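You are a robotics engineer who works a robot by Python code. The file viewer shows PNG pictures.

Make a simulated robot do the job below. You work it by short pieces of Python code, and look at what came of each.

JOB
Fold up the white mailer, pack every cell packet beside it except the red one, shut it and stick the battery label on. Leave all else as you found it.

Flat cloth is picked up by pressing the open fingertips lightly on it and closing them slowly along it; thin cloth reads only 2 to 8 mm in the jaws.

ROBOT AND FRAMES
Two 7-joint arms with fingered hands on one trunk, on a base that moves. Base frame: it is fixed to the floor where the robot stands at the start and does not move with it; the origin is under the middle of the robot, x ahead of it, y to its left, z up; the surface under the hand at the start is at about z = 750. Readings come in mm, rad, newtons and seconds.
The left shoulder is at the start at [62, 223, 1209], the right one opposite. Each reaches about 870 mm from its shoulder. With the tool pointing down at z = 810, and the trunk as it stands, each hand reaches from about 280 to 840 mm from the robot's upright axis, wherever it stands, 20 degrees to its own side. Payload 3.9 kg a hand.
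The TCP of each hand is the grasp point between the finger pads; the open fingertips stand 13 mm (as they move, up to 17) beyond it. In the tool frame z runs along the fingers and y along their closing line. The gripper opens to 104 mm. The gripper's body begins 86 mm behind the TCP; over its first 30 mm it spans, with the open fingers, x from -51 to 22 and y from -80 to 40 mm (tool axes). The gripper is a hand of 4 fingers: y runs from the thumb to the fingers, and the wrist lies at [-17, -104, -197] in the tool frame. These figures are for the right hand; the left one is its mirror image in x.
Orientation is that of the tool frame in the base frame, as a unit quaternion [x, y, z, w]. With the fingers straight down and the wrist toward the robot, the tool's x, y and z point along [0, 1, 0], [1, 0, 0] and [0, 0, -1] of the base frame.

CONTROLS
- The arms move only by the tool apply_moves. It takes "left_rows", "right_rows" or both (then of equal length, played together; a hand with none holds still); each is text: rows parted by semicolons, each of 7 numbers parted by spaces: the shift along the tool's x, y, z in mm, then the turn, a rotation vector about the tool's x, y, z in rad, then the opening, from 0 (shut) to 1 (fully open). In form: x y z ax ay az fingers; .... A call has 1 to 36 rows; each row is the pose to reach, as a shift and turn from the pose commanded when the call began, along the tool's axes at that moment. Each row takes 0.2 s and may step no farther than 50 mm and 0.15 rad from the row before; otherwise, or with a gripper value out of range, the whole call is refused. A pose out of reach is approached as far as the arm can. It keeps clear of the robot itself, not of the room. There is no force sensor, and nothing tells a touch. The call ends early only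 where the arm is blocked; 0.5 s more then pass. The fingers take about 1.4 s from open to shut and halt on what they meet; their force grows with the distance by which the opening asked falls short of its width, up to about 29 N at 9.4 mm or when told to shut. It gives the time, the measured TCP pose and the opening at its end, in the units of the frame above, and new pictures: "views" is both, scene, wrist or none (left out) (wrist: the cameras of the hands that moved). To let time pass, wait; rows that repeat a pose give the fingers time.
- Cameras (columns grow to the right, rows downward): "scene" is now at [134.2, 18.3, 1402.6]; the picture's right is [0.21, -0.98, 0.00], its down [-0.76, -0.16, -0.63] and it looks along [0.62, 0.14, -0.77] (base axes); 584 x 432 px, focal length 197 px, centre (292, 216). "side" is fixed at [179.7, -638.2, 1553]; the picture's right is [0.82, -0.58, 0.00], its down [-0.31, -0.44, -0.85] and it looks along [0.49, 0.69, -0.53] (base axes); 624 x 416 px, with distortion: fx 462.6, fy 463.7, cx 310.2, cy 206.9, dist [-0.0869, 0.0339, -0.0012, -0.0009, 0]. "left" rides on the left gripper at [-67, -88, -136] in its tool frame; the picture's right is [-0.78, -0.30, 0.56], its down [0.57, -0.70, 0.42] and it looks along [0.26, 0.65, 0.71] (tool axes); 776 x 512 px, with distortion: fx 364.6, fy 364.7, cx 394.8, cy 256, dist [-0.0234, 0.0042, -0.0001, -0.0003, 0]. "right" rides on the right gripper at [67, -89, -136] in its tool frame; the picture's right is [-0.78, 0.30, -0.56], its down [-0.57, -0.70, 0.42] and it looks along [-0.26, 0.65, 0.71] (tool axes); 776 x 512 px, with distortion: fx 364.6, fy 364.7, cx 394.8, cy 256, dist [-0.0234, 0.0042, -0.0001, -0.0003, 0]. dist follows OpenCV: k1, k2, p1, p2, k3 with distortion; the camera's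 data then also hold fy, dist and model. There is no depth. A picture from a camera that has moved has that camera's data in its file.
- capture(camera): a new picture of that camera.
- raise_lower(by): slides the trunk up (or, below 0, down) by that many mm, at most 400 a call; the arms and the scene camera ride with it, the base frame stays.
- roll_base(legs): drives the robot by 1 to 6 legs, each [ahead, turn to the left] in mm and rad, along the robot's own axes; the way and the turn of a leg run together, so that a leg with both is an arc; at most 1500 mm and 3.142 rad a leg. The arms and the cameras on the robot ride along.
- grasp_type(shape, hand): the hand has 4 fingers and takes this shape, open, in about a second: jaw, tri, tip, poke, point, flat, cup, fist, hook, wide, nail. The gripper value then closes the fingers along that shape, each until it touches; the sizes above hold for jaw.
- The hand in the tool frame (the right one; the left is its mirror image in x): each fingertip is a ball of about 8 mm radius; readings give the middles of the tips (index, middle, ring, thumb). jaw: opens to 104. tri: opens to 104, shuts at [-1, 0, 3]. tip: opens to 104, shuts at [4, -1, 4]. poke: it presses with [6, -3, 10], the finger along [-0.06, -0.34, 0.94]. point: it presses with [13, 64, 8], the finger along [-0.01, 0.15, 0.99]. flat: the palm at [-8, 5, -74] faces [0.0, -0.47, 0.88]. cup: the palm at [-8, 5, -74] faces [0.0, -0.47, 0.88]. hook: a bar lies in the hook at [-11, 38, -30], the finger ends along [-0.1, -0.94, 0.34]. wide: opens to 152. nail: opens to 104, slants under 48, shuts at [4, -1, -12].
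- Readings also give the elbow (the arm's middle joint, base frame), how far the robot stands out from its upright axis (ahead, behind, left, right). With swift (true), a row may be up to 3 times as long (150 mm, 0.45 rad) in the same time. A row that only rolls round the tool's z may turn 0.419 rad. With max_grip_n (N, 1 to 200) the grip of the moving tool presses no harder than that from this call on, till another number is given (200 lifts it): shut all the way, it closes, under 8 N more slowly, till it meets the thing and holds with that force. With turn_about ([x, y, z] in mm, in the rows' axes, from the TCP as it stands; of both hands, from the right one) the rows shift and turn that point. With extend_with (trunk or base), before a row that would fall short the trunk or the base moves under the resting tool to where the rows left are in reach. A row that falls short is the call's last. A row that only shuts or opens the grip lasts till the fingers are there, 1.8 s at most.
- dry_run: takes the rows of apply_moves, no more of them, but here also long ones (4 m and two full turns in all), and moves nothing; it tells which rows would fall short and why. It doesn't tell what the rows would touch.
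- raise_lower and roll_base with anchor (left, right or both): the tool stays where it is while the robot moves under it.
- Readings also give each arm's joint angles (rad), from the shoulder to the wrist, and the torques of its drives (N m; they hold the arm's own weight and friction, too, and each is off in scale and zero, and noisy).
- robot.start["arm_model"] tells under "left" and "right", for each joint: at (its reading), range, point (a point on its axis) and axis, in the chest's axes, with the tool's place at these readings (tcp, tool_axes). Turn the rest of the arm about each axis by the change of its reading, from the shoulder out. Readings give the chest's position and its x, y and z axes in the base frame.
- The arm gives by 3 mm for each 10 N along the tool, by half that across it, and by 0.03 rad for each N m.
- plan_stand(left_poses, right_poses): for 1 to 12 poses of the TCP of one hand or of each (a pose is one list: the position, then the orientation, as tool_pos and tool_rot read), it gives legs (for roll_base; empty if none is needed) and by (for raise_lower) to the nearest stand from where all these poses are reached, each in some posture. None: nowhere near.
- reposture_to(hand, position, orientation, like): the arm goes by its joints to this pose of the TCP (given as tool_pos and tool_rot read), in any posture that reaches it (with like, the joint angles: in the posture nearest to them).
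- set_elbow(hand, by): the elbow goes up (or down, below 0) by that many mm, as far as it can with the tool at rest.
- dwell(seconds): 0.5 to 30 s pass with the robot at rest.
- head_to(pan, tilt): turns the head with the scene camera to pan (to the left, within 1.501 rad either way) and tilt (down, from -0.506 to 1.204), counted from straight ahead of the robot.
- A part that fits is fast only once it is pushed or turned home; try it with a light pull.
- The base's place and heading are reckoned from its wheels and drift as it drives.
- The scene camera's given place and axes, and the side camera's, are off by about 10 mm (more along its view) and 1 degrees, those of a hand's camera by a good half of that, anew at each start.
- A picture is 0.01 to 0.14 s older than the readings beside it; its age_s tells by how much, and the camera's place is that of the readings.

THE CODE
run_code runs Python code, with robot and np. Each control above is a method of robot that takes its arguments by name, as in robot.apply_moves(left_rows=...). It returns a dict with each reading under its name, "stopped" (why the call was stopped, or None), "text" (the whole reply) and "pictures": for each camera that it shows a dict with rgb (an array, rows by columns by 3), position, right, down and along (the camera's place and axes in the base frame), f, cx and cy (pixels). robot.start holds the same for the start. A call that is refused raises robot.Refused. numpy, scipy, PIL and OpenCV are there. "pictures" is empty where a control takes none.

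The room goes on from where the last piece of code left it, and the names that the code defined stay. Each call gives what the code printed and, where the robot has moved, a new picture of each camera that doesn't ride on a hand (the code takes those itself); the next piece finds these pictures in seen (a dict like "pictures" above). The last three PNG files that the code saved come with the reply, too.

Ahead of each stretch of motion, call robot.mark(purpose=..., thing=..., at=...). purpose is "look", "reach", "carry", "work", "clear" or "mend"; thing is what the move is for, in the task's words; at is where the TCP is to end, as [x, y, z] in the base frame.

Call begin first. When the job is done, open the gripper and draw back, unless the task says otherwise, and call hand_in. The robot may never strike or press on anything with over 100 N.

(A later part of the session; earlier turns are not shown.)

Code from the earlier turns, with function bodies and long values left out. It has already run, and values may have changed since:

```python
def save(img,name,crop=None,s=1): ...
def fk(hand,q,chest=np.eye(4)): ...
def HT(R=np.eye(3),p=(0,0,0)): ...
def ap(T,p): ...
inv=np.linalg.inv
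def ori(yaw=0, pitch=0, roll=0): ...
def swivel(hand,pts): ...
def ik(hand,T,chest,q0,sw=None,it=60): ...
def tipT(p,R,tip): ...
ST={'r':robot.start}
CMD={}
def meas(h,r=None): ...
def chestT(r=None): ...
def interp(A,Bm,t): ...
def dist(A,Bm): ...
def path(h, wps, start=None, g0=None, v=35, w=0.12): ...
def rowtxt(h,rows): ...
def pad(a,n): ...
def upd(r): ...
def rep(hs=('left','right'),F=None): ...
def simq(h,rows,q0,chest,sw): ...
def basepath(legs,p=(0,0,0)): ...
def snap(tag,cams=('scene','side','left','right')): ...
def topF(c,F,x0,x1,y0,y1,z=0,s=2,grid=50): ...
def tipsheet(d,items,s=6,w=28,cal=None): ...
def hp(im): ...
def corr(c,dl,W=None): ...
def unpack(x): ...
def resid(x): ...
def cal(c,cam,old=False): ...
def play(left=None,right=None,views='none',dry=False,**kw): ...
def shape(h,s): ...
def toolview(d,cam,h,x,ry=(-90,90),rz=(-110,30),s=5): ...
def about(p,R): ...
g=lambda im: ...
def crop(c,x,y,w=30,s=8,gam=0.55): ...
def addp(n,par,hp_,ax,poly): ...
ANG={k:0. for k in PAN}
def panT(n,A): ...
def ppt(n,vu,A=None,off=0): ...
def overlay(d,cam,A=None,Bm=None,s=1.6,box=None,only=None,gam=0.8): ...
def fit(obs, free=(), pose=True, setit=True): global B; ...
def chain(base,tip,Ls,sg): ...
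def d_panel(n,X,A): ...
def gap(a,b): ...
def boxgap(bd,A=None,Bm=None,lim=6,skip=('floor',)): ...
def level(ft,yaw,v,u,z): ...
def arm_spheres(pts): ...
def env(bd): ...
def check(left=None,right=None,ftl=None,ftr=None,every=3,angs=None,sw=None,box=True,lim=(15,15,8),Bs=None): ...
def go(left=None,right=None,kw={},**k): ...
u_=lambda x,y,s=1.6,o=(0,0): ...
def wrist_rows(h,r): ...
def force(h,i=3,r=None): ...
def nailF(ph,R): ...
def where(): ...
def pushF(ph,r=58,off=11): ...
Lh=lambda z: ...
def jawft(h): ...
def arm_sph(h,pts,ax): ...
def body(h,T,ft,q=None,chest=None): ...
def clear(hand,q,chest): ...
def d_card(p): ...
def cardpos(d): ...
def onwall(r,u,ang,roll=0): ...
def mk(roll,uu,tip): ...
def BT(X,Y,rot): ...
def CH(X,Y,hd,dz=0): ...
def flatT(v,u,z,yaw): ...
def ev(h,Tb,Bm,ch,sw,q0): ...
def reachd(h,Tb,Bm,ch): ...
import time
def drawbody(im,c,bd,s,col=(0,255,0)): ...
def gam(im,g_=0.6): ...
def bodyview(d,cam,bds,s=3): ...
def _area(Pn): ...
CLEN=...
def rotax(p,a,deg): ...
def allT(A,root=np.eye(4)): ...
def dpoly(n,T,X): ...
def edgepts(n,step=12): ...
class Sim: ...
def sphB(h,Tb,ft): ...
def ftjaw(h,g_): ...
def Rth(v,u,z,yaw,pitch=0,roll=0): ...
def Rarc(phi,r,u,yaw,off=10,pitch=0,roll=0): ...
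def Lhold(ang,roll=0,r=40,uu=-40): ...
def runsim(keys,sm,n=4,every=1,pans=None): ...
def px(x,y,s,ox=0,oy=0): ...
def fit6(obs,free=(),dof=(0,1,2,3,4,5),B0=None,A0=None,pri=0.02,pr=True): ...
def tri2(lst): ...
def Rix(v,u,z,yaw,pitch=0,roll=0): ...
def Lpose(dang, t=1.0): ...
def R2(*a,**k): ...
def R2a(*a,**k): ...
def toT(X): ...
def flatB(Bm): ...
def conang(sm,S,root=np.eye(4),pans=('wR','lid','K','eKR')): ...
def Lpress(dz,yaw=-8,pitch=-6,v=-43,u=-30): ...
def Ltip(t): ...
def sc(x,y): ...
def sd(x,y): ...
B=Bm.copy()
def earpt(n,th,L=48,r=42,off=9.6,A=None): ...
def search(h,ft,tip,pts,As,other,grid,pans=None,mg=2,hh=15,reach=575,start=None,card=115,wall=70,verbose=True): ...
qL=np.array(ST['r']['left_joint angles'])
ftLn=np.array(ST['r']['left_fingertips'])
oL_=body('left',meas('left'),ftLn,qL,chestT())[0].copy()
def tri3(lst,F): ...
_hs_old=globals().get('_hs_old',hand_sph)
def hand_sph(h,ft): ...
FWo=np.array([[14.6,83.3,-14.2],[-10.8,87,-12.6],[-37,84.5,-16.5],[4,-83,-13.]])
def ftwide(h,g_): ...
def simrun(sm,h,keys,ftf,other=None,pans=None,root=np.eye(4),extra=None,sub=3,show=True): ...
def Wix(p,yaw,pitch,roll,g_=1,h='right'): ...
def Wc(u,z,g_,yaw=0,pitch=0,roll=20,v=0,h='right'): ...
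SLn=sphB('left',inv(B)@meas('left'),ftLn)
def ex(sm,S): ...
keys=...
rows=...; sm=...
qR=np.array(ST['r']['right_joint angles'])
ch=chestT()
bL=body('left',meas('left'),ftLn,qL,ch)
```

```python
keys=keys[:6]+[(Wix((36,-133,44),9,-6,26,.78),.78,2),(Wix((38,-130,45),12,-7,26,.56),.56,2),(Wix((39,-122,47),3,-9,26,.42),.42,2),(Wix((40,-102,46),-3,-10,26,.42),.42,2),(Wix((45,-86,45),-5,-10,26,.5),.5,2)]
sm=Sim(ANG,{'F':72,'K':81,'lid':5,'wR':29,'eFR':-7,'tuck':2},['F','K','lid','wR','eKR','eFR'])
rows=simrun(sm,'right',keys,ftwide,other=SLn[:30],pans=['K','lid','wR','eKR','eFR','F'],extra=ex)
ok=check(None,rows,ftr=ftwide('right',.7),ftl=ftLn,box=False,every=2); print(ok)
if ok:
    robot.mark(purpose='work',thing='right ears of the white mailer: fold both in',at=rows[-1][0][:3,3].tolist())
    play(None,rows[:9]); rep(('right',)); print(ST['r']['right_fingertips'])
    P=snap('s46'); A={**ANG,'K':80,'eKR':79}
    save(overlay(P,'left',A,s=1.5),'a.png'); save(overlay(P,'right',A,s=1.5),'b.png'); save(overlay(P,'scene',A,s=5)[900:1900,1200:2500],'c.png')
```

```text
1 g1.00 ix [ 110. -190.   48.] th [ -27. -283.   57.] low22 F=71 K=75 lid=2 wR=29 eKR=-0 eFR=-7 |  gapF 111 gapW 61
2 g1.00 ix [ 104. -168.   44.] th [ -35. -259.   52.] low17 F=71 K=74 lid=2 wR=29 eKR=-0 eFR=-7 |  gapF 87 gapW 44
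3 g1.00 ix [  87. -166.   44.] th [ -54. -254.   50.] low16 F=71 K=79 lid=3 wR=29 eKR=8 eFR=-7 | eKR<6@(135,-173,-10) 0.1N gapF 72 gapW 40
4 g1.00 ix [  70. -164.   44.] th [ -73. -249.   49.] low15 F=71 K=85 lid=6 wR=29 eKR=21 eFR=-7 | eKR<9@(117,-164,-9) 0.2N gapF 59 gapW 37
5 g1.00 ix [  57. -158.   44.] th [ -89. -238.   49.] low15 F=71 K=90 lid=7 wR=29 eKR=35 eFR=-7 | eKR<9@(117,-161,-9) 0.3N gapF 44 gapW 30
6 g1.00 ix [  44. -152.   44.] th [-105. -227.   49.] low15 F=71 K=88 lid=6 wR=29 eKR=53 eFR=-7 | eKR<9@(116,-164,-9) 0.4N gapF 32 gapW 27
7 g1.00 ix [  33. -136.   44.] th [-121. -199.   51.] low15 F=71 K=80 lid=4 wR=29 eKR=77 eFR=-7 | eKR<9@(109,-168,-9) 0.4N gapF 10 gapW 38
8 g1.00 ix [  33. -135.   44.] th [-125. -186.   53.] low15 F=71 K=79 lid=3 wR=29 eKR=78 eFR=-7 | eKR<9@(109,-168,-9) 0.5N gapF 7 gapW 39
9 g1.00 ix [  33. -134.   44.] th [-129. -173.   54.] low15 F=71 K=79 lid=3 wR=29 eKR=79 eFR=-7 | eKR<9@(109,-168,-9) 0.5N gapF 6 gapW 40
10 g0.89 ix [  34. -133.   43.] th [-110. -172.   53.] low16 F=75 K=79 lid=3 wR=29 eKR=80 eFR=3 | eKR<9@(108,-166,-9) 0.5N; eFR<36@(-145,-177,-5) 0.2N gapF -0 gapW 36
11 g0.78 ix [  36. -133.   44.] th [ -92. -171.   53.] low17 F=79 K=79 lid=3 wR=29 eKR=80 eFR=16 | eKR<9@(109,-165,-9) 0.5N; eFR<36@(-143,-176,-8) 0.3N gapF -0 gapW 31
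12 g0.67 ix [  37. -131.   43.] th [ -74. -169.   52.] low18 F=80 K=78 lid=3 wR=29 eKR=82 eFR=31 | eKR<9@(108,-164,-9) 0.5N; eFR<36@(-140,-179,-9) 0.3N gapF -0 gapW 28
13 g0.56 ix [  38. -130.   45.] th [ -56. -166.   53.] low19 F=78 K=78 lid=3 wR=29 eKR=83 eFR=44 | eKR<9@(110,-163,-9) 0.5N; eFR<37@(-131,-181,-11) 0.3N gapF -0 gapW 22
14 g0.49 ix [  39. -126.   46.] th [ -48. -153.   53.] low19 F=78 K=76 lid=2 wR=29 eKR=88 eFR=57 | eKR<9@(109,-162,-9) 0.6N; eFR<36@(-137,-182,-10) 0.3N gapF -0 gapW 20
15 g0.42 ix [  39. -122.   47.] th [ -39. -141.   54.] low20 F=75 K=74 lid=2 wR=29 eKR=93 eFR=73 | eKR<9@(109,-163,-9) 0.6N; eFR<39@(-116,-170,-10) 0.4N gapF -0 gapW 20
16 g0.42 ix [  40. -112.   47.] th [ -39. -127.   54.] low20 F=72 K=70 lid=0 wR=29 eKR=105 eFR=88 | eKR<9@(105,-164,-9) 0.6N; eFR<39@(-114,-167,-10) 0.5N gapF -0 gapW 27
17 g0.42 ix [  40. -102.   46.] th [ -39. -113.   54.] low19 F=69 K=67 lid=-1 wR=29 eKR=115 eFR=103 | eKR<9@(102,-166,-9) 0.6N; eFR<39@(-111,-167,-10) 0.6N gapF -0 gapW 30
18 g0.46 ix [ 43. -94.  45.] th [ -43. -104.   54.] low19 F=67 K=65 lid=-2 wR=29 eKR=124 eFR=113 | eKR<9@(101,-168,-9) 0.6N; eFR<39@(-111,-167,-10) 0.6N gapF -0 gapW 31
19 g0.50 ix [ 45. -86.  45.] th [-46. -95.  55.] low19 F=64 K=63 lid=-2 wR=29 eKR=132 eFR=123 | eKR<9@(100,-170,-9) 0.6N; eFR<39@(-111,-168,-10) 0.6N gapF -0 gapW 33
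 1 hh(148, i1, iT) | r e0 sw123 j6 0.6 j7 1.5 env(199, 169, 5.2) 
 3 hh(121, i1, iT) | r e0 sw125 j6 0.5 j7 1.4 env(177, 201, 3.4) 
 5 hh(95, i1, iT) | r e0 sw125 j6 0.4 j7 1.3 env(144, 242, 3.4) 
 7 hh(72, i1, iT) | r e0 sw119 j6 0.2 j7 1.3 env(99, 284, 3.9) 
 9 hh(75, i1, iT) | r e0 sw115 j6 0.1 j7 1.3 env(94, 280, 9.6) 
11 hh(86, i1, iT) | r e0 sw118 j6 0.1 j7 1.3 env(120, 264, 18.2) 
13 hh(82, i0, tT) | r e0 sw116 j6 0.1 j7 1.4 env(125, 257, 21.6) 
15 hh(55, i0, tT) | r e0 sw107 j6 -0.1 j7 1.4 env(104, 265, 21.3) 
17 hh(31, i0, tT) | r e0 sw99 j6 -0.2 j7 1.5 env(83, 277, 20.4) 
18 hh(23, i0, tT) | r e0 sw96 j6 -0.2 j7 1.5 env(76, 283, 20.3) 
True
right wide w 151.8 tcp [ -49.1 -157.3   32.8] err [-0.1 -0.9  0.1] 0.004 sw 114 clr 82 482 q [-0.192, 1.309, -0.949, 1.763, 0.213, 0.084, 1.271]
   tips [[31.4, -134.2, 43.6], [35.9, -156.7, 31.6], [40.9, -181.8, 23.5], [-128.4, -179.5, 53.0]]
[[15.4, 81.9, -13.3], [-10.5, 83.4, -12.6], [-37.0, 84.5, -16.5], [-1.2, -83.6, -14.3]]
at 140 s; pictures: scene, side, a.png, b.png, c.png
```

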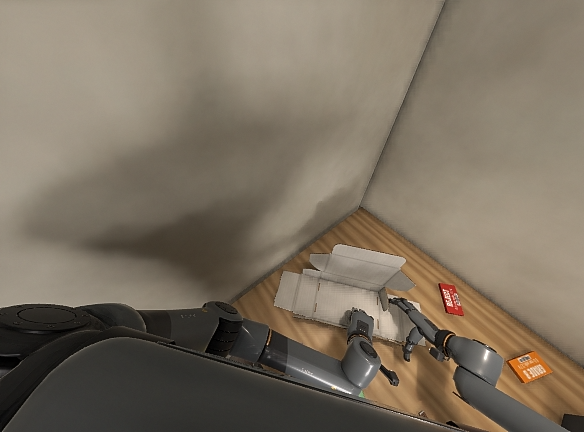

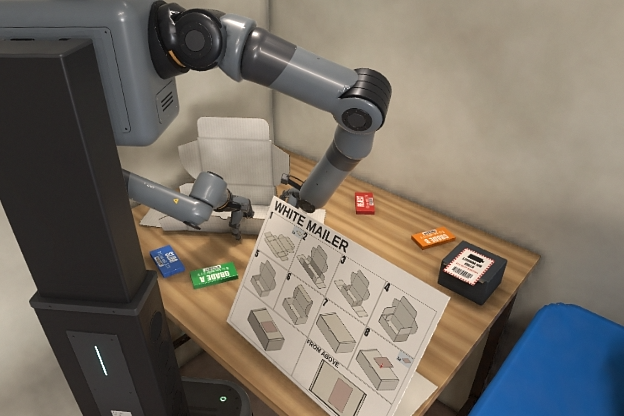

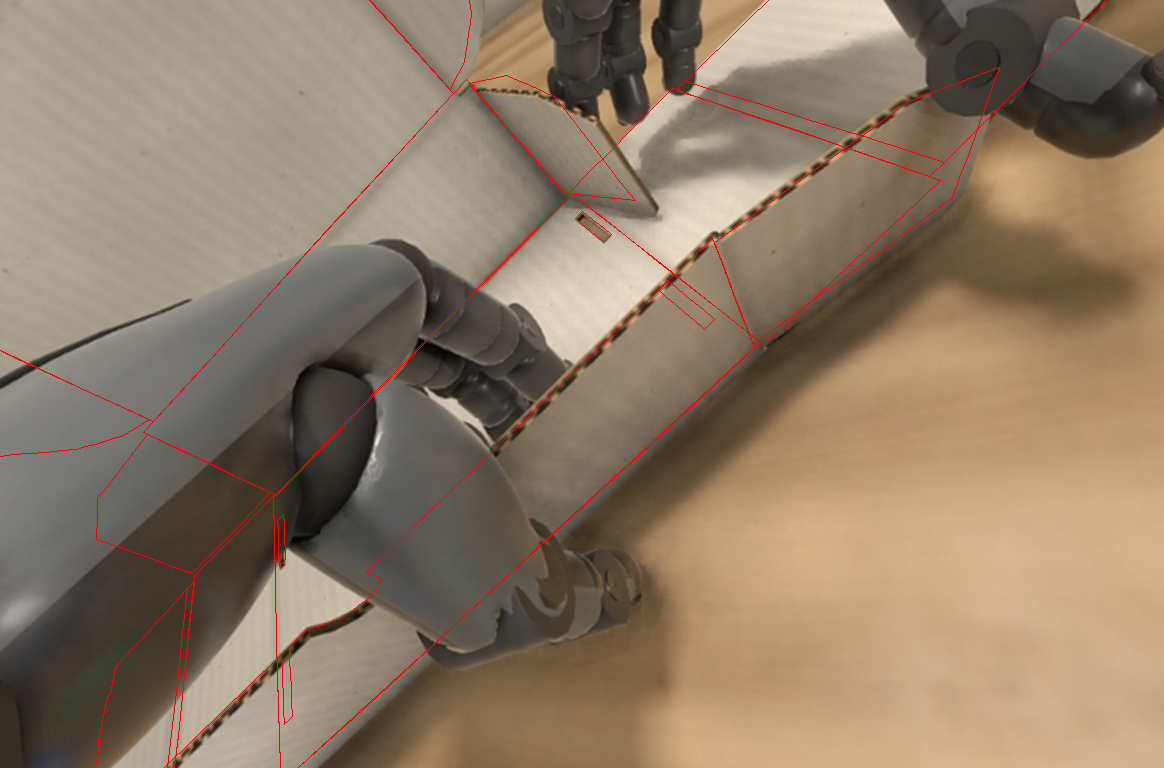

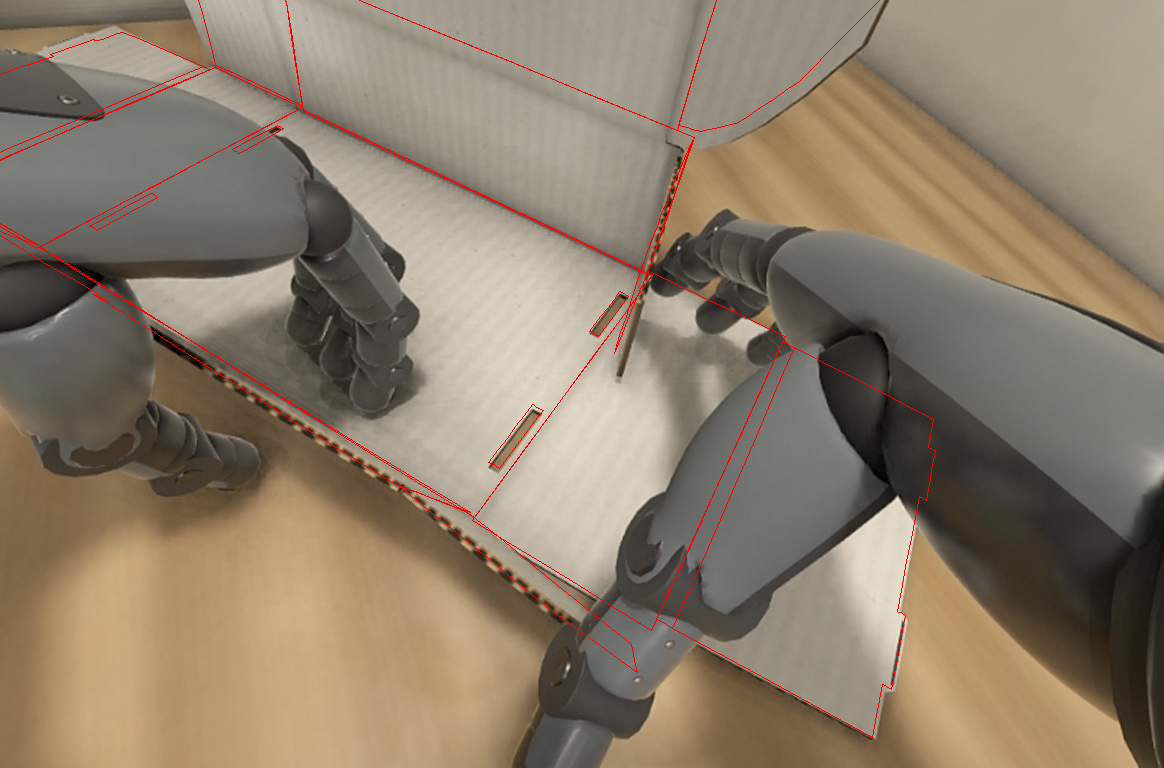

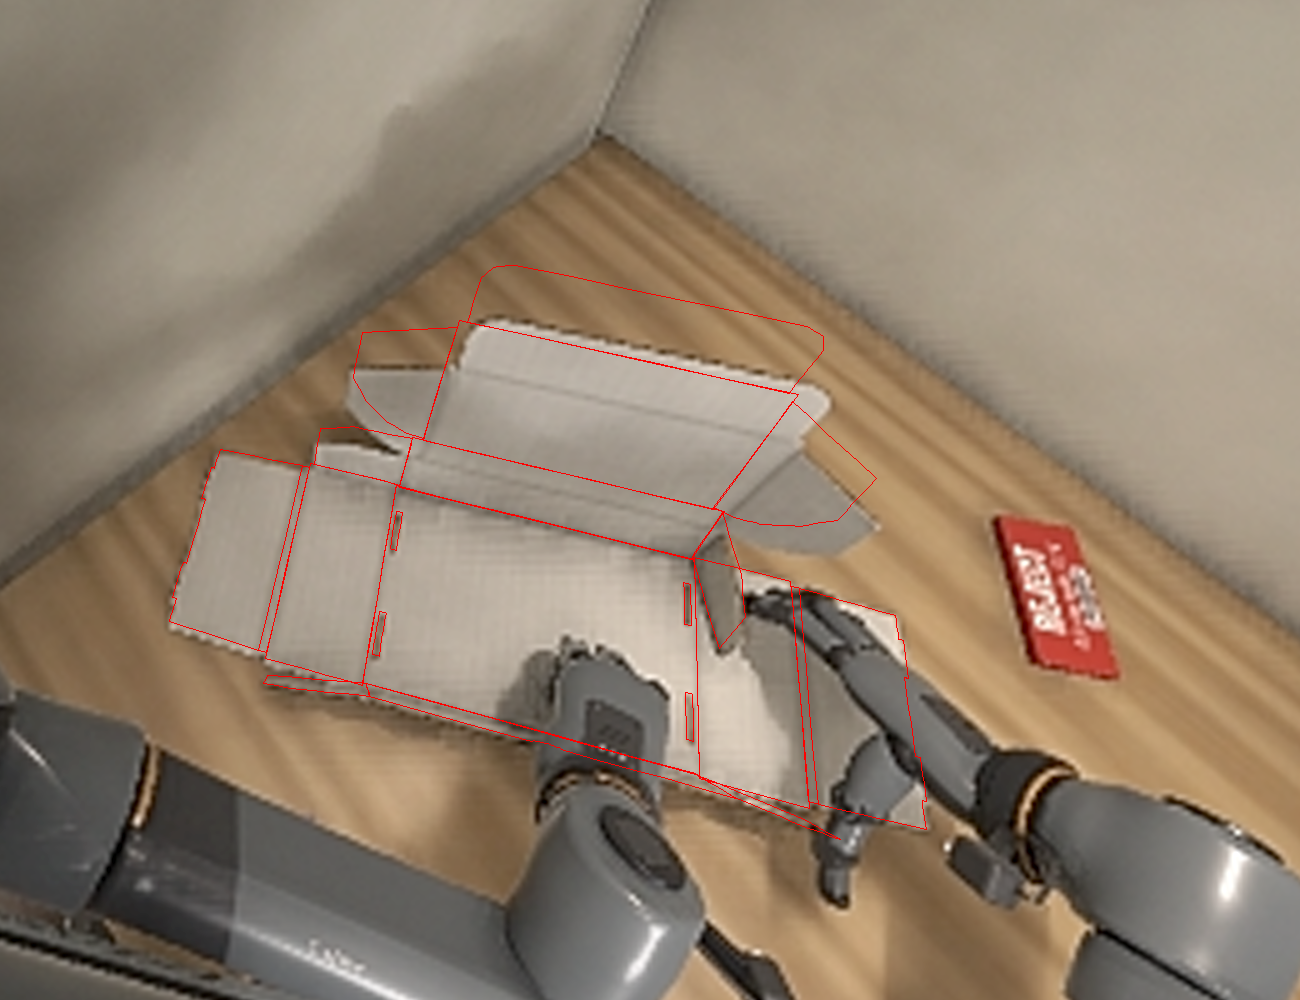

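```python
FWo[3]=[-1.2,-83.6,-14.3]
keys=[(inv(B)@CMD['right'],1,0),(Wix((32,-131,42),2,-6,24),1,1),(Wix((35,-130,42),3,-6,24,.78),.78,2),(Wix((38,-128,43),6,-7,24,.56),.56,2),(Wix((39,-120,45),1,-9,25,.42),.42,2),(Wix((40,-102,45),-4,-10,26,.42),.42,2),(Wix((45,-86,45),-6,-10,26,.5),.5,2)]
sm=Sim({**ANG,'K':88,'eKR':78},{'F':72,'K':83,'lid':5,'wR':29,'eFR':-7,'tuck':2},['F','K','lid','wR','eKR','eFR'])
rows=simrun(sm,'right',keys,ftwide,other=SLn[:30],pans=['K','lid','wR','eKR','eFR','F'],extra=ex)
ok=check(None,rows,ftr=ftwide('right',.7),ftl=ftLn,box=False,every=1); print(ok)
```

```text
1 g1.00 ix [  32. -131.   42.] th [-133. -158.   52.] low15 F=71 K=83 lid=5 wR=29 eKR=83 eFR=-7 | eKR<9@(110,-165,-9) 0.5N gapF 3 gapW 36
2 g0.89 ix [  33. -130.   41.] th [-115. -157.   51.] low15 F=77 K=82 lid=5 wR=29 eKR=83 eFR=6 | eKR<9@(109,-164,-9) 0.5N; eFR<35@(-151,-164,-7) 0.2N gapF -0 gapW 32
3 g0.78 ix [  35. -130.   42.] th [ -97. -155.   51.] low17 F=83 K=83 lid=5 wR=29 eKR=83 eFR=18 | eKR<9@(110,-162,-9) 0.5N; eFR<35@(-150,-163,-8) 0.4N gapF -0 gapW 27
4 g0.67 ix [  36. -128.   41.] th [ -78. -154.   51.] low17 F=82 K=82 lid=4 wR=29 eKR=85 eFR=35 | eKR<9@(109,-161,-9) 0.6N; eFR<35@(-149,-168,-7) 0.4N gapF -0 gapW 24
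5 g0.56 ix [  38. -128.   43.] th [ -59. -154.   51.] low19 F=79 K=82 lid=4 wR=29 eKR=85 eFR=51 | eKR<9@(111,-159,-9) 0.6N; eFR<36@(-138,-173,-11) 0.3N gapF -0 gapW 17
6 g0.49 ix [  39. -124.   44.] th [ -50. -144.   51.] low18 F=77 K=80 lid=4 wR=29 eKR=90 eFR=64 | eKR<9@(110,-159,-9) 0.6N; eFR<36@(-134,-175,-11) 0.4N gapF -0 gapW 16
7 g0.42 ix [  39. -120.   45.] th [ -39. -136.   52.] low19 F=74 K=77 lid=3 wR=29 eKR=96 eFR=78 | eKR<9@(109,-160,-9) 0.6N; eFR<39@(-113,-167,-10) 0.5N gapF -0 gapW 16
8 g0.42 ix [  40. -111.   45.] th [ -39. -124.   53.] low19 F=71 K=73 lid=1 wR=29 eKR=107 eFR=92 | eKR<9@(106,-162,-9) 0.6N; eFR<39@(-112,-166,-10) 0.5N gapF -0 gapW 23
9 g0.42 ix [  40. -102.   45.] th [ -39. -112.   53.] low18 F=69 K=70 lid=0 wR=29 eKR=116 eFR=105 | eKR<9@(104,-165,-9) 0.6N; eFR<39@(-110,-167,-10) 0.6N gapF -0 gapW 27
10 g0.46 ix [ 43. -94.  45.] th [ -43. -102.   54.] low18 F=66 K=67 lid=-1 wR=29 eKR=125 eFR=115 | eKR<9@(102,-166,-9) 0.6N; eFR<39@(-110,-167,-10) 0.6N gapF -0 gapW 28
11 g0.50 ix [ 45. -86.  45.] th [-46. -93.  55.] low19 F=64 K=65 lid=-1 wR=29 eKR=132 eFR=125 | eKR<9@(102,-169,-9) 0.6N; eFR<39@(-110,-169,-10) 0.6N gapF -0 gapW 30
 0 hh(48, cam, cam) | r e0 sw104 j6 -0.1 j7 1.2 env(49, 298, 3.5) 
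 1 hh(59, cam, cam) | r e0 sw105 j6 -0.1 j7 1.2 env(61, 288, 9.0) 
 2 hh(70, cam, cam) | r e0 sw106 j6 -0.1 j7 1.3 env(73, 279, 14.5) 
 3 hh(82, cam, cam) | r e0 sw109 j6 -0.1 j7 1.3 env(90, 270, 17.7) 
 4 hh(83, i0, tT) | r e0 sw111 j6 -0.0 j7 1.3 env(106, 262, 20.9) 
 5 hh(73, i0, tT) | r e0 sw109 j6 -0.1 j7 1.3 env(105, 261, 20.8) 
 6 hh(64, i0, tT) | r e0 sw107 j6 -0.1 j7 1.3 env(104, 260, 20.7) 
 7 hh(52, i0, tT) | r e0 sw103 j6 -0.2 j7 1.3 env(94, 266, 20.2) 
 8 hh(39, i0, tT) | r e0 sw99 j6 -0.2 j7 1.4 env(85, 272, 19.6) 
 9 hh(30, i0, tT) | r e0 sw96 j6 -0.2 j7 1.4 env(77, 278, 19.9) 
10 hh(21, i0, tT) | r e0 sw93 j6 -0.3 j7 1.4 env(69, 283, 20.3) 
True
at 140 s; pictures: none, as the robot has not moved
```

```python
rows=[rows[0]]+rows+[rows[-1]]
go(None,rows,ftr=ftwide('right',.7),ftl=ftLn,box=False,every=20); print(ST['r']['right_fingertips'])
P=snap('s47'); A={**ANG,'K':70,'eKR':130,'eFR':124,'F':66}
save(overlay(P,'left',A,s=1.5),'a.png'); save(overlay(P,'right',A,s=1.5),'b.png'); save(overlay(P,'scene',A,s=5)[900:1900,1200:2500],'c.png')
```

```text
12 hh(21, i0, tT) | r e0 sw93 j6 -0.3 j7 1.4 env(69, 283, 20.3) 
DRY 13 ['every row is in reach']
right wide w 70.1 tcp [  0.6 -95.6  51.4] err [ 0.5  1.4 -1.3] 0.004 sw 93 clr 69 429 q [-0.164, 1.176, -0.859, 1.894, 0.234, -0.276, 1.389]
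   tips [[36.0, -85.0, 45.8], [38.8, -103.9, 36.6], [42.2, -127.9, 29.1], [-50.7, -92.9, 55.8]]
[[10.2, 35.6, 5.2], [-10.5, 40.2, 4.6], [-34.9, 45.3, 0.1], [-0.3, -51.4, 3.8]]
at 144 s; pictures: scene, side, a.png, b.png, c.png
```

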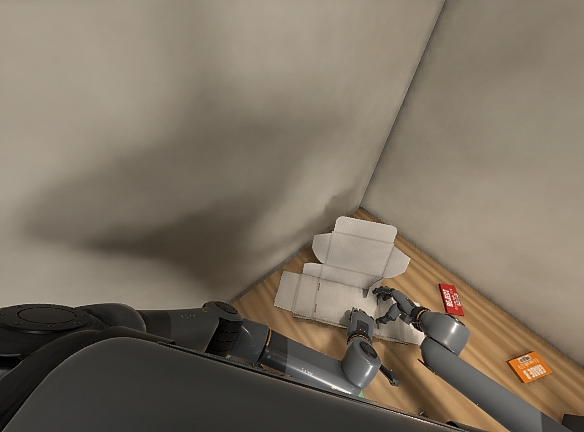

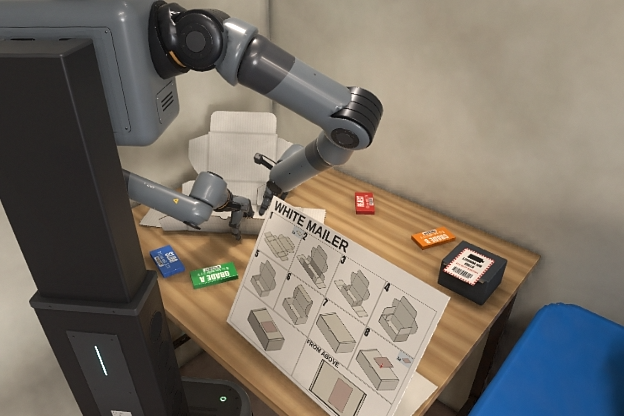

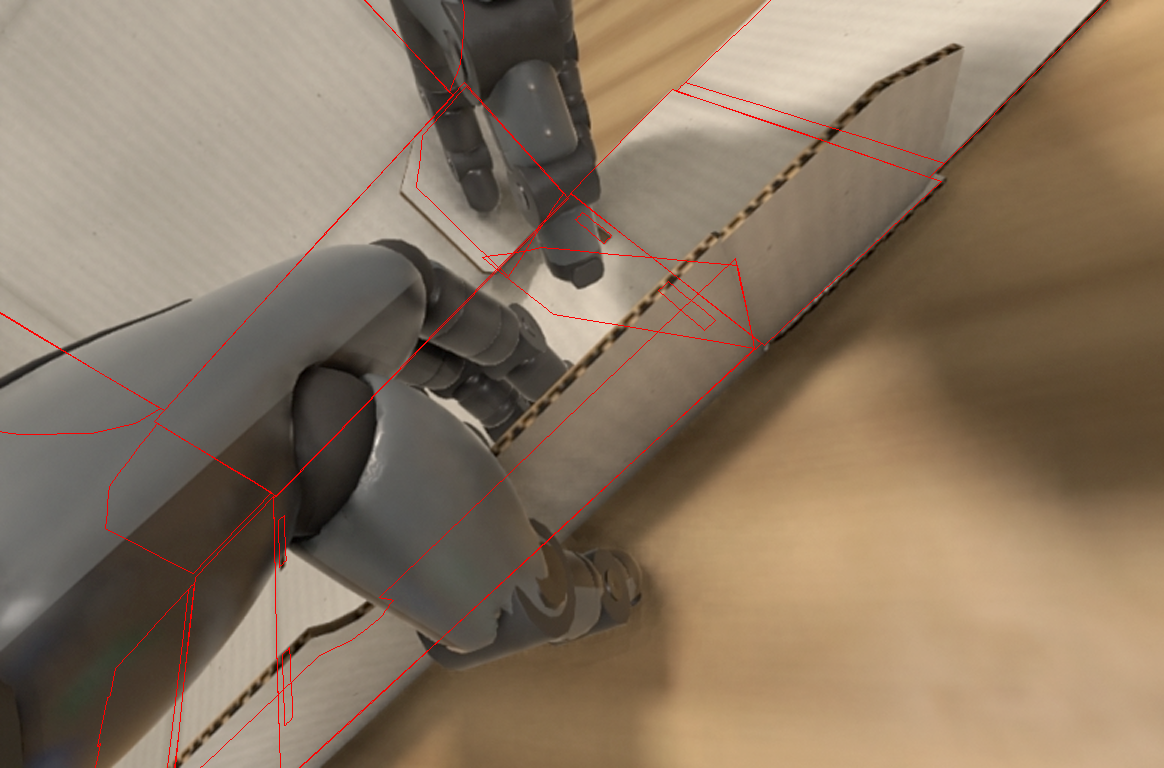

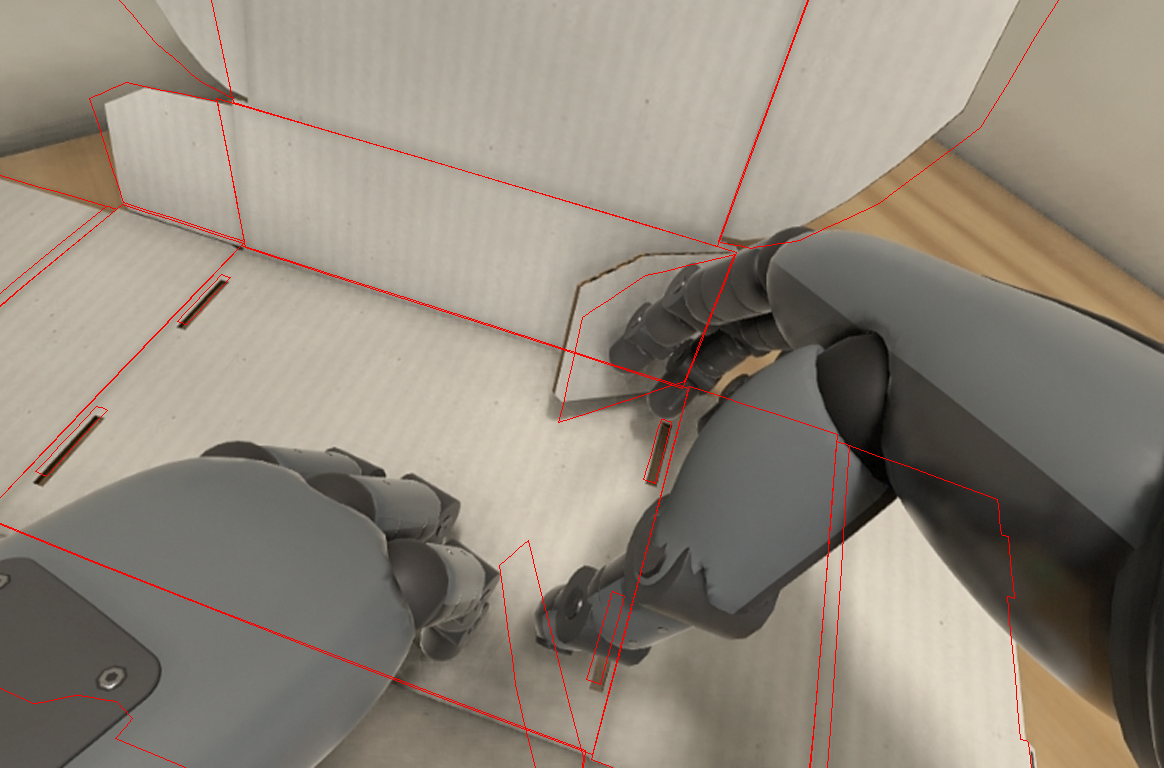

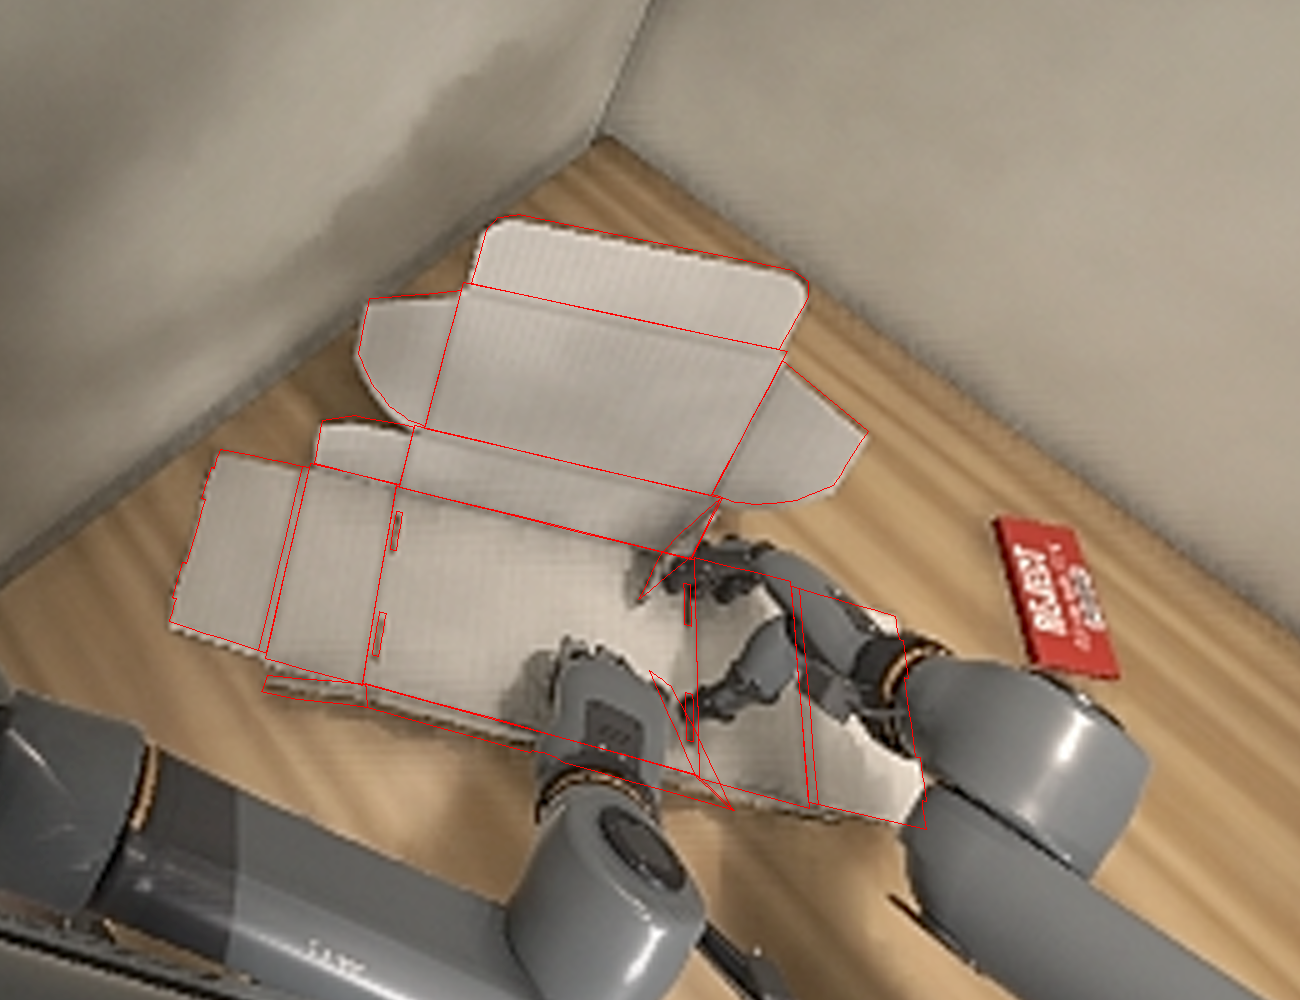

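```python
ANG.update(eKR=70,K=77,eFR=8,F=72,wR=31,eKL=-3)
grid=[(y,p,r) for y in range(0,141,10) for p in range(-20,51,10) for r in range(-40,41,10)]
ths=[5,30,60,90,110,128]; Fs=[72,78,80,74,69,66]
Rnow=(inv(B)@CMD['right'])[:3,:3]; t=time.time()
for g_ in (0,0.3,0.68):
    print('g',g_)
    for tip in (0,2,3):
        pa=[earpt('eFR',th,L=45,r=34,A={**ANG,'F':f}) for th,f in zip(ths,Fs)]
        search('right',ftwide('right',g_),tip,[p for p,_ in pa],[a for _,a in pa],oL_,grid,pans=['K','wR','eKR','eFR','F'],start=Rnow,card=150,hh=10)
print(time.time()-t)
```

```text
g 0
tip 0 cost 494 [((10, 10, 40), -8), ((10, 30, 40), -2), ((10, 30, 40), 5), ((20, 30, 30), 6), ((30, 30, 20), 5), ((40, 30, 20), 2)]
tip 2 cost 664 [((140, 10, -30), 3), ((140, 10, -30), 7), ((140, 10, -30), 3), ((140, 10, -30), -3), ((130, 20, -30), -5), ((140, 20, -20), -4)]
tip 3 cost 723 [((20, 20, 30), -2), ((30, 20, 20), -3), ((10, 10, 30), -4), ((0, 10, 40), -4), ((0, 10, 40), 3), ((0, 0, 40), 6)]
g 0.3
tip 0 cost 397 [((20, 30, 40), -9), ((20, 30, 40), 0), ((20, 30, 40), 3), ((20, 30, 40), 9), ((20, 30, 40), 6), ((20, 30, 40), 8)]
tip 2 cost 313 [((140, 0, -30), 4), ((140, 0, -30), 6), ((140, 0, -40), 7), ((140, 0, -40), 2), ((140, 10, -30), 2), ((140, 10, -30), 1)]
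tip 3 cost 50 [((30, 50, 20), 6), ((30, 50, 20), 12), ((30, 50, 20), 13), ((30, 50, 20), 5), ((30, 50, 20), 7), ((30, 50, 20), 4)]
g 0.68
tip 0 cost 206 [((10, 10, 40), -4), ((10, 10, 40), 2), ((10, 10, 40), 6), ((10, 0, 40), 10), ((10, 0, 40), 12), ((10, 0, 40), 12)]
tip 2 cost 184 [((140, -20, -20), 4), ((140, -20, -20), 4), ((140, -10, -30), 6), ((140, 0, -30), 5), ((140, 0, -30), 4), ((140, 0, -20), 2)]
tip 3 cost 92 [((50, 50, -10), 3), ((50, 50, -10), 6), ((60, 50, 0), 7), ((60, 50, 0), 7), ((60, 50, 0), 7), ((60, 50, 0), 6)]
28.74552607536316
at 144 s; pictures: none, as the robot has not moved
```

```python
def earkeys(n,h,g_,tip,o0,o1,L=42,r=30,ths=(-10,25,55,85,108,127),Fs=(72,78,80,74,69,66),ftf=None,d=(0,0,0)):
    ftf=ftf or ftwide; ks=[]
    for i,(th,f) in enumerate(zip(ths,Fs)):
        p,_=earpt(n,th,L=L,r=r,A={**ANG,n[1]:f}); t=i/(len(ths)-1); o=np.array(o0)*(1-t)+np.array(o1)*t
        ks.append((tipT(p+np.array(d),ori(*o),ftf(h,g_)[tip]),g_,2))
    return ks
qR=np.array(ST['r']['right_joint angles'])
cands=[(0,0,(15,30,28),(25,25,22)),(0,0,(30,30,20),(45,20,15)),(0.2,0,(25,25,25),(35,20,25)),(0.68,3,(55,30,10),(55,30,25)),(0.5,3,(65,30,10),(65,35,10)),(0.3,3,(40,45,15),(40,45,20)),(0.45,0,(30,15,25),(45,10,20))]
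for g_,tip,o0,o1 in cands:
    s=f'{g_,tip,o0,o1}: '
    for dd,ke in [((0,0,0),1),((0,-6,6),2),((0,6,6),2)]:
        CLEN['eFR']=66*ke
        ks=earkeys('eFR','right',g_,tip,o0,o1,d=dd,r=32)
        sm=Sim(ANG,{'F':72,'K':83,'lid':5,'wR':31,'eFR':8,'eKR':70},['F','K','eKR','eFR']); 
        k0=(HT(np.eye(3),(-25,0,0))@ks[0][0],g_,0)
        rows=simrun(sm,'right',[k0]+ks,ftwide,other=SLn[:30],pans=['wR','eKR','eFR','F'],show=False,sub=2)
        s+=f"[F{sm.A['F']:.0f} eF{sm.A['eFR']:.0f} eK{sm.A['eKR']:.0f}] "
    CLEN['eFR']=66
    ks=earkeys('eFR','right',g_,tip,o0,o1,r=32); q=qR; T=CMD['right']; mn=[1e9,1e9,1e9]
    for k in ks:
        for t in (.25,.5,.75,1): q,e=ik('right',interp(T,B@k[0],t),ch,q)
        T=B@k[0]; b=body('right',T,ftwide('right',g_),q,ch); en=env(b); mn=[min(mn[0],en[0]),min(mn[1],gap(bL,b)[0]),min(mn[2],en[2])]
    print(s,'card,hh,low',mn,'sw %.0f'%swivel('right',fk('right',q,ch)[1]))
```

```text
(0, 0, (15, 30, 28), (25, 25, 22)): [F60 eF124 eK70] [F60 eF115 eK70] [F53 eF126 eK70]  card,hh,low [-46, 4, 4.9] sw 82
(0, 0, (30, 30, 20), (45, 20, 15)): [F64 eF125 eK70] [F60 eF115 eK70] [F57 eF126 eK70]  card,hh,low [-42, 16, 9.2] sw 95
(0.2, 0, (25, 25, 25), (35, 20, 25)): [F56 eF123 eK70] [F60 eF115 eK70] [F48 eF124 eK70]  card,hh,low [-47, 20, -2.8] sw 98
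(0.68, 3, (55, 30, 10), (55, 30, 25)): [F64 eF126 eK70] [F60 eF116 eK70] [F55 eF126 eK70]  card,hh,low [39, -6, 18.8] sw 95
(0.5, 3, (65, 30, 10), (65, 35, 10)): [F64 eF126 eK70] [F60 eF116 eK70] [F55 eF126 eK70]  card,hh,low [74, 8, 18.8] sw 99
(0.3, 3, (40, 45, 15), (40, 45, 20)): [F64 eF126 eK70] [F60 eF116 eK70] [F55 eF126 eK70]  card,hh,low [-48, 19, 18.8] sw 79
(0.45, 0, (30, 15, 25), (45, 10, 20)): [F64 eF125 eK70] [F60 eF115 eK70] [F57 eF126 eK70]  card,hh,low [10, 20, -5.3] sw 112
at 144 s; pictures: none, as the robot has not moved
```

```python
cands=[(0.5,3,(70,30,5),(35,35,25)),(0.5,3,(70,30,5),(45,42,20)),(0.4,3,(75,30,5),(60,45,10)),(0.45,3,(75,30,0),(80,48,0)),(0.6,3,(70,30,5),(30,30,30))]
for g_,tip,o0,o1 in cands:
    s=f'{g_,tip,o0,o1}: '
    for dd,ke in [((0,0,0),1),((0,-6,6),2),((0,6,-6),2)]:
        CLEN['eFR']=66*ke
        ks=earkeys('eFR','right',g_,tip,o0,o1,d=dd,r=30,L=44)
        sm=Sim(ANG,{'F':72,'K':83,'lid':5,'wR':31,'eFR':8,'eKR':70},['F','K','eKR','eFR']); 
        k0=(HT(np.eye(3),(-25,0,0))@ks[0][0],g_,0)
        rows=simrun(sm,'right',[k0]+ks,ftwide,other=SLn[:30],pans=['wR','eKR','eFR','F'],show=False,sub=2)
        s+=f"[F{sm.A['F']:.0f} eF{sm.A['eFR']:.0f} eK{sm.A['eKR']:.0f}] "
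    CLEN['eFR']=66
    ks=earkeys('eFR','right',g_,tip,o0,o1,r=30,L=44); q=qR; T=CMD['right']; mn=[]
    for k in ks:
        for t in (.25,.5,.75,1): q,e=ik('right',interp(T,B@k[0],t),ch,q)
        T=B@k[0]; b=body('right',T,ftwide('right',g_),q,ch); en=env(b); mn.append((en[0],gap(bL,b)[0],round(e)))
    print(s,mn,'sw %.0f'%swivel('right',fk('right',q,ch)[1]),gap(bL,b))
```

```text
(0.5, 3, (70, 30, 5), (35, 35, 25)): [F64 eF126 eK70] [F61 eF117 eK70] [F46 eF128 eK70]  [(76, 11, 0), (82, 11, 0), (78, 31, 0), (61, 46, 0), (34, 30, 0), (2, 16, 0)] sw 90 (16, 'cam', 'cam')
(0.5, 3, (70, 30, 5), (45, 42, 20)): [F64 eF126 eK70] [F61 eF117 eK70] [F46 eF128 eK70]  [(76, 11, 0), (83, 10, 0), (79, 26, 0), (64, 38, 0), (40, 30, 0), (12, 18, 0)] sw 94 (18, 'i1', 'tT')
(0.4, 3, (75, 30, 5), (60, 45, 10)): [F64 eF126 eK70] [F61 eF117 eK70] [F46 eF128 eK70]  [(91, 20, 0), (99, 18, 0), (96, 15, 0), (84, 15, 0), (66, 16, 0), (45, 11, 0)] sw 100 (11, 'm0', 'iT')
(0.45, 3, (75, 30, 0), (80, 48, 0)): [F64 eF126 eK70] [F61 eF117 eK70] [F46 eF128 eK70]  [(77, 14, 0), (93, 13, 0), (95, 4, 0), (90, -2, 0), (82, -6, 0), (73, -14, 0)] sw 97 (-14, 'palm', 'iT')
(0.6, 3, (70, 30, 5), (30, 30, 30)): [F64 eF126 eK70] [F61 eF117 eK70] [F46 eF128 eK70]  [(76, -4, 0), (84, 7, 0), (81, 40, 0), (67, 48, 0), (42, 30, 0), (12, 18, 0)] sw 89 (18, 'i1', 'tT')
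at 144 s; pictures: none, as the robot has not moved
```

```python
gE=0.45; fE=ftwide('right',gE)
def Wth(p,o,g_=gE,h='right'): return tipT(p,ori(*o),ftwide(h,g_)[3])
ks=earkeys('eFR','right',gE,3,(72,41,6),(58,45,12),r=30,L=44,ths=(-2,30,58,86,108,128))
keys=[(inv(B)@CMD['right'],.5,0),(Wth((-45,-175,66),(15,0,22),.45),.45,3),(Wth((-85,-225,58),(48,24,12)),gE,5),(Wth((-116,-205,42),(68,39,7)),gE,4)]+ks
sm=Sim({**ANG,'eKR':132},{'F':72,'K':83,'lid':5,'wR':31,'eFR':8,'eKR':70},['F','K','eKR','eFR'])
rows=simrun(sm,'right',keys,ftwide,other=SLn[:30],pans=['wR','eKR','eFR','F'],sub=2,extra=lambda sm,S:'fing %.0f'%min((dpoly(n,allT(sm.A)[n],S[:30,:3])[0]-S[:30,3]-1.25).min() for n in ('F','eFR')))
ok=check(None,rows,ftr=fE,ftl=ftLn,box=False,every=2,lim=(8,15,8)); print(ok); print(play(None,rows,dry=True)['text'][:100])
```

```text
1 g0.48 ix [  42. -105.   54.] th [ -46. -121.   58.] low28 F=71 K=72 eKR=113 eFR=8 | eKR<9@(114,-164,-9) 0.4N fing 110
2 g0.47 ix [  38. -124.   62.] th [ -46. -148.   62.] low37 F=71 K=79 eKR=90 eFR=8 | eKR<9@(127,-164,-9) 0.2N fing 111
3 g0.45 ix [  34. -144.   70.] th [ -45. -175.   66.] low46 F=71 K=79 eKR=71 eFR=8 | eKR<9@(135,-175,-9) 0.0N fing 111
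4 g0.45 ix [  21. -148.   75.] th [ -54. -186.   64.] low52 F=71 K=79 eKR=70 eFR=8 |  fing 100
5 g0.45 ix [   7. -152.   80.] th [ -63. -196.   62.] low54 F=71 K=79 eKR=70 eFR=8 |  fing 89
6 g0.45 ix [  -6. -156.   85.] th [ -71. -206.   61.] low52 F=71 K=79 eKR=70 eFR=8 |  fing 77
7 g0.45 ix [ -21. -161.   89.] th [ -78. -216.   59.] low51 F=71 K=79 eKR=70 eFR=8 |  fing 64
8 g0.45 ix [ -36. -166.   94.] th [ -85. -225.   58.] low50 F=71 K=79 eKR=70 eFR=8 |  fing 52
9 g0.45 ix [ -50. -160.   94.] th [ -93. -221.   54.] low45 F=71 K=79 eKR=70 eFR=8 |  fing 40
10 g0.45 ix [ -65. -154.   95.] th [-101. -216.   50.] low41 F=71 K=79 eKR=70 eFR=8 |  fing 30
11 g0.45 ix [ -80. -148.   96.] th [-108. -211.   46.] low37 F=71 K=79 eKR=70 eFR=8 |  fing 22
12 g0.45 ix [ -95. -143.   96.] th [-116. -205.   42.] low34 F=71 K=79 eKR=70 eFR=8 |  fing 20
13 g0.45 ix [ -87. -120.   89.] th [-106. -182.   35.] low26 F=71 K=79 eKR=70 eFR=8 |  fing 14
14 g0.45 ix [-80. -97.  83.] th [ -95. -159.   27.] low19 F=71 K=79 eKR=70 eFR=8 |  fing 14
15 g0.45 ix [-65. -98.  87.] th [ -82. -159.   31.] low22 F=74 K=79 eKR=70 eFR=17 | eFR<35@(-134,-174,-12) 0.1N fing 26
16 g0.45 ix [-49. -99.  91.] th [ -68. -158.   34.] low26 F=75 K=79 eKR=70 eFR=32 | eFR<39@(-105,-160,-10) 0.3N fing 40
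17 g0.45 ix [-37. -94.  93.] th [ -59. -153.   36.] low27 F=76 K=79 eKR=70 eFR=46 | eFR<39@(-104,-159,-10) 0.4N fing 48
18 g0.45 ix [-26. -89.  95.] th [ -49. -147.   37.] low29 F=75 K=79 eKR=70 eFR=60 | eFR<39@(-103,-161,-10) 0.4N fing 50
19 g0.45 ix [-21. -81.  98.] th [ -46. -138.   40.] low31 F=74 K=79 eKR=70 eFR=73 | eFR<39@(-104,-159,-10) 0.5N fing 48
20 g0.45 ix [-16. -73. 101.] th [ -42. -128.   43.] low34 F=72 K=79 eKR=70 eFR=86 | eFR<39@(-104,-160,-10) 0.6N fing 44
21 g0.45 ix [-15. -66. 104.] th [ -43. -120.   44.] low36 F=70 K=79 eKR=70 eFR=97 | eFR<39@(-105,-159,-10) 0.6N fing 41
22 g0.45 ix [-14. -59. 106.] th [ -44. -111.   46.] low38 F=68 K=79 eKR=70 eFR=108 | eFR<39@(-105,-160,-10) 0.7N fing 40
23 g0.45 ix [-16. -53. 106.] th [ -48. -104.   46.] low37 F=66 K=79 eKR=70 eFR=118 | eFR<39@(-104,-160,-10) 0.7N fing 39
24 g0.45 ix [-17. -47. 106.] th [-51. -96.  46.] low37 F=63 K=79 eKR=70 eFR=127 | eFR<39@(-103,-161,-9) 1.1N fing 42
 1 hh(70, i0, tT) | r e0 sw107 j6 -0.0 j7 1.3 env(101, 266, 36.8) 
 3 hh(93, i0, iT) | r e0 sw114 j6 0.2 j7 1.1 env(110, 262, 51.9) 
 5 hh(89, i0, iT) | r e0 sw116 j6 0.5 j7 0.9 env(101, 274, 52.1) 
 7 hh(91, palm, iT) | r e0 sw120 j6 0.8 j7 0.7 env(97, 270, 49.5) 
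 9 hh(76, palm, iT) | r e0 sw121 j6 1.0 j7 0.6 env(89, 271, 41.2) 
11 hh(71, palm, iT) | r e0 sw120 j6 1.2 j7 0.6 env(82, 270, 33.5) 
13 hh(25, palm, iT) | r e0 sw113 j6 1.2 j7 0.6 env(76, 271, 18.6) 
15 hh(22, palm, iT) | r e0 sw109 j6 1.2 j7 0.6 env(82, 255, 25.7) 
17 hh(25, i0, iT) | r e0 sw105 j6 1.1 j7 0.6 env(81, 252, 28.6) 
19 hh(24, palm, iT) | r e0 sw103 j6 1.1 j7 0.7 env(73, 264, 34.3) 
21 hh(22, palm, iT) | r e0 sw101 j6 1.0 j7 0.6 env(59, 282, 37.6) 
23 hh(18, palm, iT) | r e0 sw99 j6 0.9 j7 0.6 env(43, 303, 37.4) 
True
DRY 24 ['every row is in reach']
every row is in reach
right fingertips at the last pose, as now bent (base frame): [[675.0, 355.0, 9
at 144 s; pictures: scene, side
```

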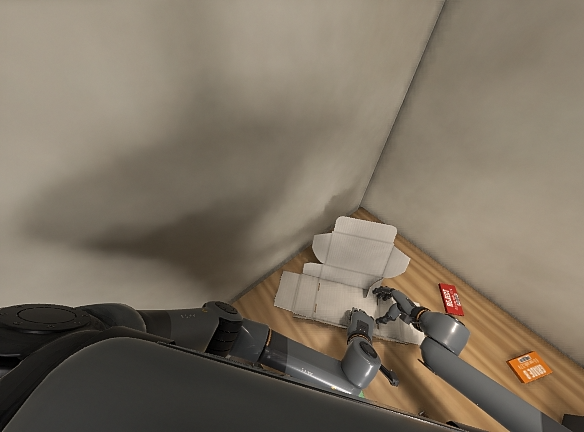

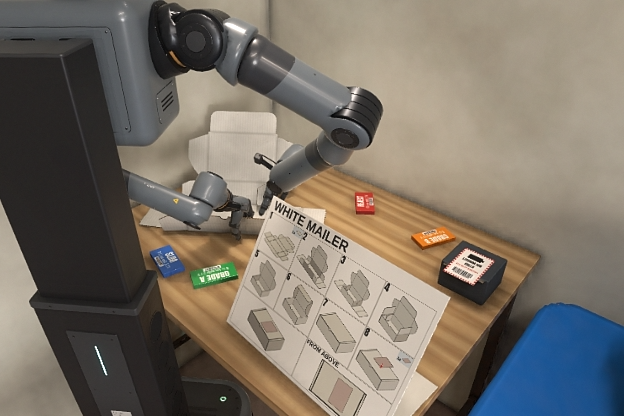

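```python
ks=earkeys('eFR','right',gE,3,(72,41,6),(60,45,12),r=30,L=44,ths=(-8,30,58,86,108,129))
keys=keys[:4]+ks
rows=simrun(Sim({**ANG,'eKR':132},{'F':72,'K':83,'lid':5,'wR':31,'eFR':8,'eKR':70},['F','K','eKR','eFR']),'right',keys,ftwide,pans=['eKR','eFR','F'],sub=1,show=False)
robot.mark(purpose='mend',thing='front right ear of the white mailer: the thumb slipped off, fold it again',at=rows[-1][0][:3,3].tolist())
go(None,rows[:14],ftr=fE,ftl=ftLn,box=False,every=20,lim=(8,15,8)); print(ST['r']['right_fingertips'])
P=snap('s48')
save(overlay(P,'left',s=1.5),'a.png'); save(overlay(P,'right',s=1.5),'b.png'); save(overlay(P,'scene',s=5)[900:1900,1200:2500],'c.png')
```

```text
13 hh(26, palm, mT) | r e0 sw113 j6 1.2 j7 0.5 env(73, 275, 17.2) 
DRY 14 ['every row is in reach']
right wide w 69.0 tcp [ -88.6 -131.4   55.8] err [-0.9  0.6 -2.2] 0.003 sw 113 clr 74 481 q [-0.154, 1.068, -0.937, 1.223, -0.131, 1.204, 0.546]
   tips [[-86.8, -96.1, 80.8], [-65.2, -102.5, 78.8], [-45.7, -111.8, 79.7], [-102.2, -159.3, 25.7]]
[[11.7, 41.5, 4.3], [-10.9, 42.1, 4.5], [-32.2, 42.0, 0.3], [1.2, -43.1, 2.8]]
at 147 s; pictures: scene, side, a.png, b.png, c.png
```

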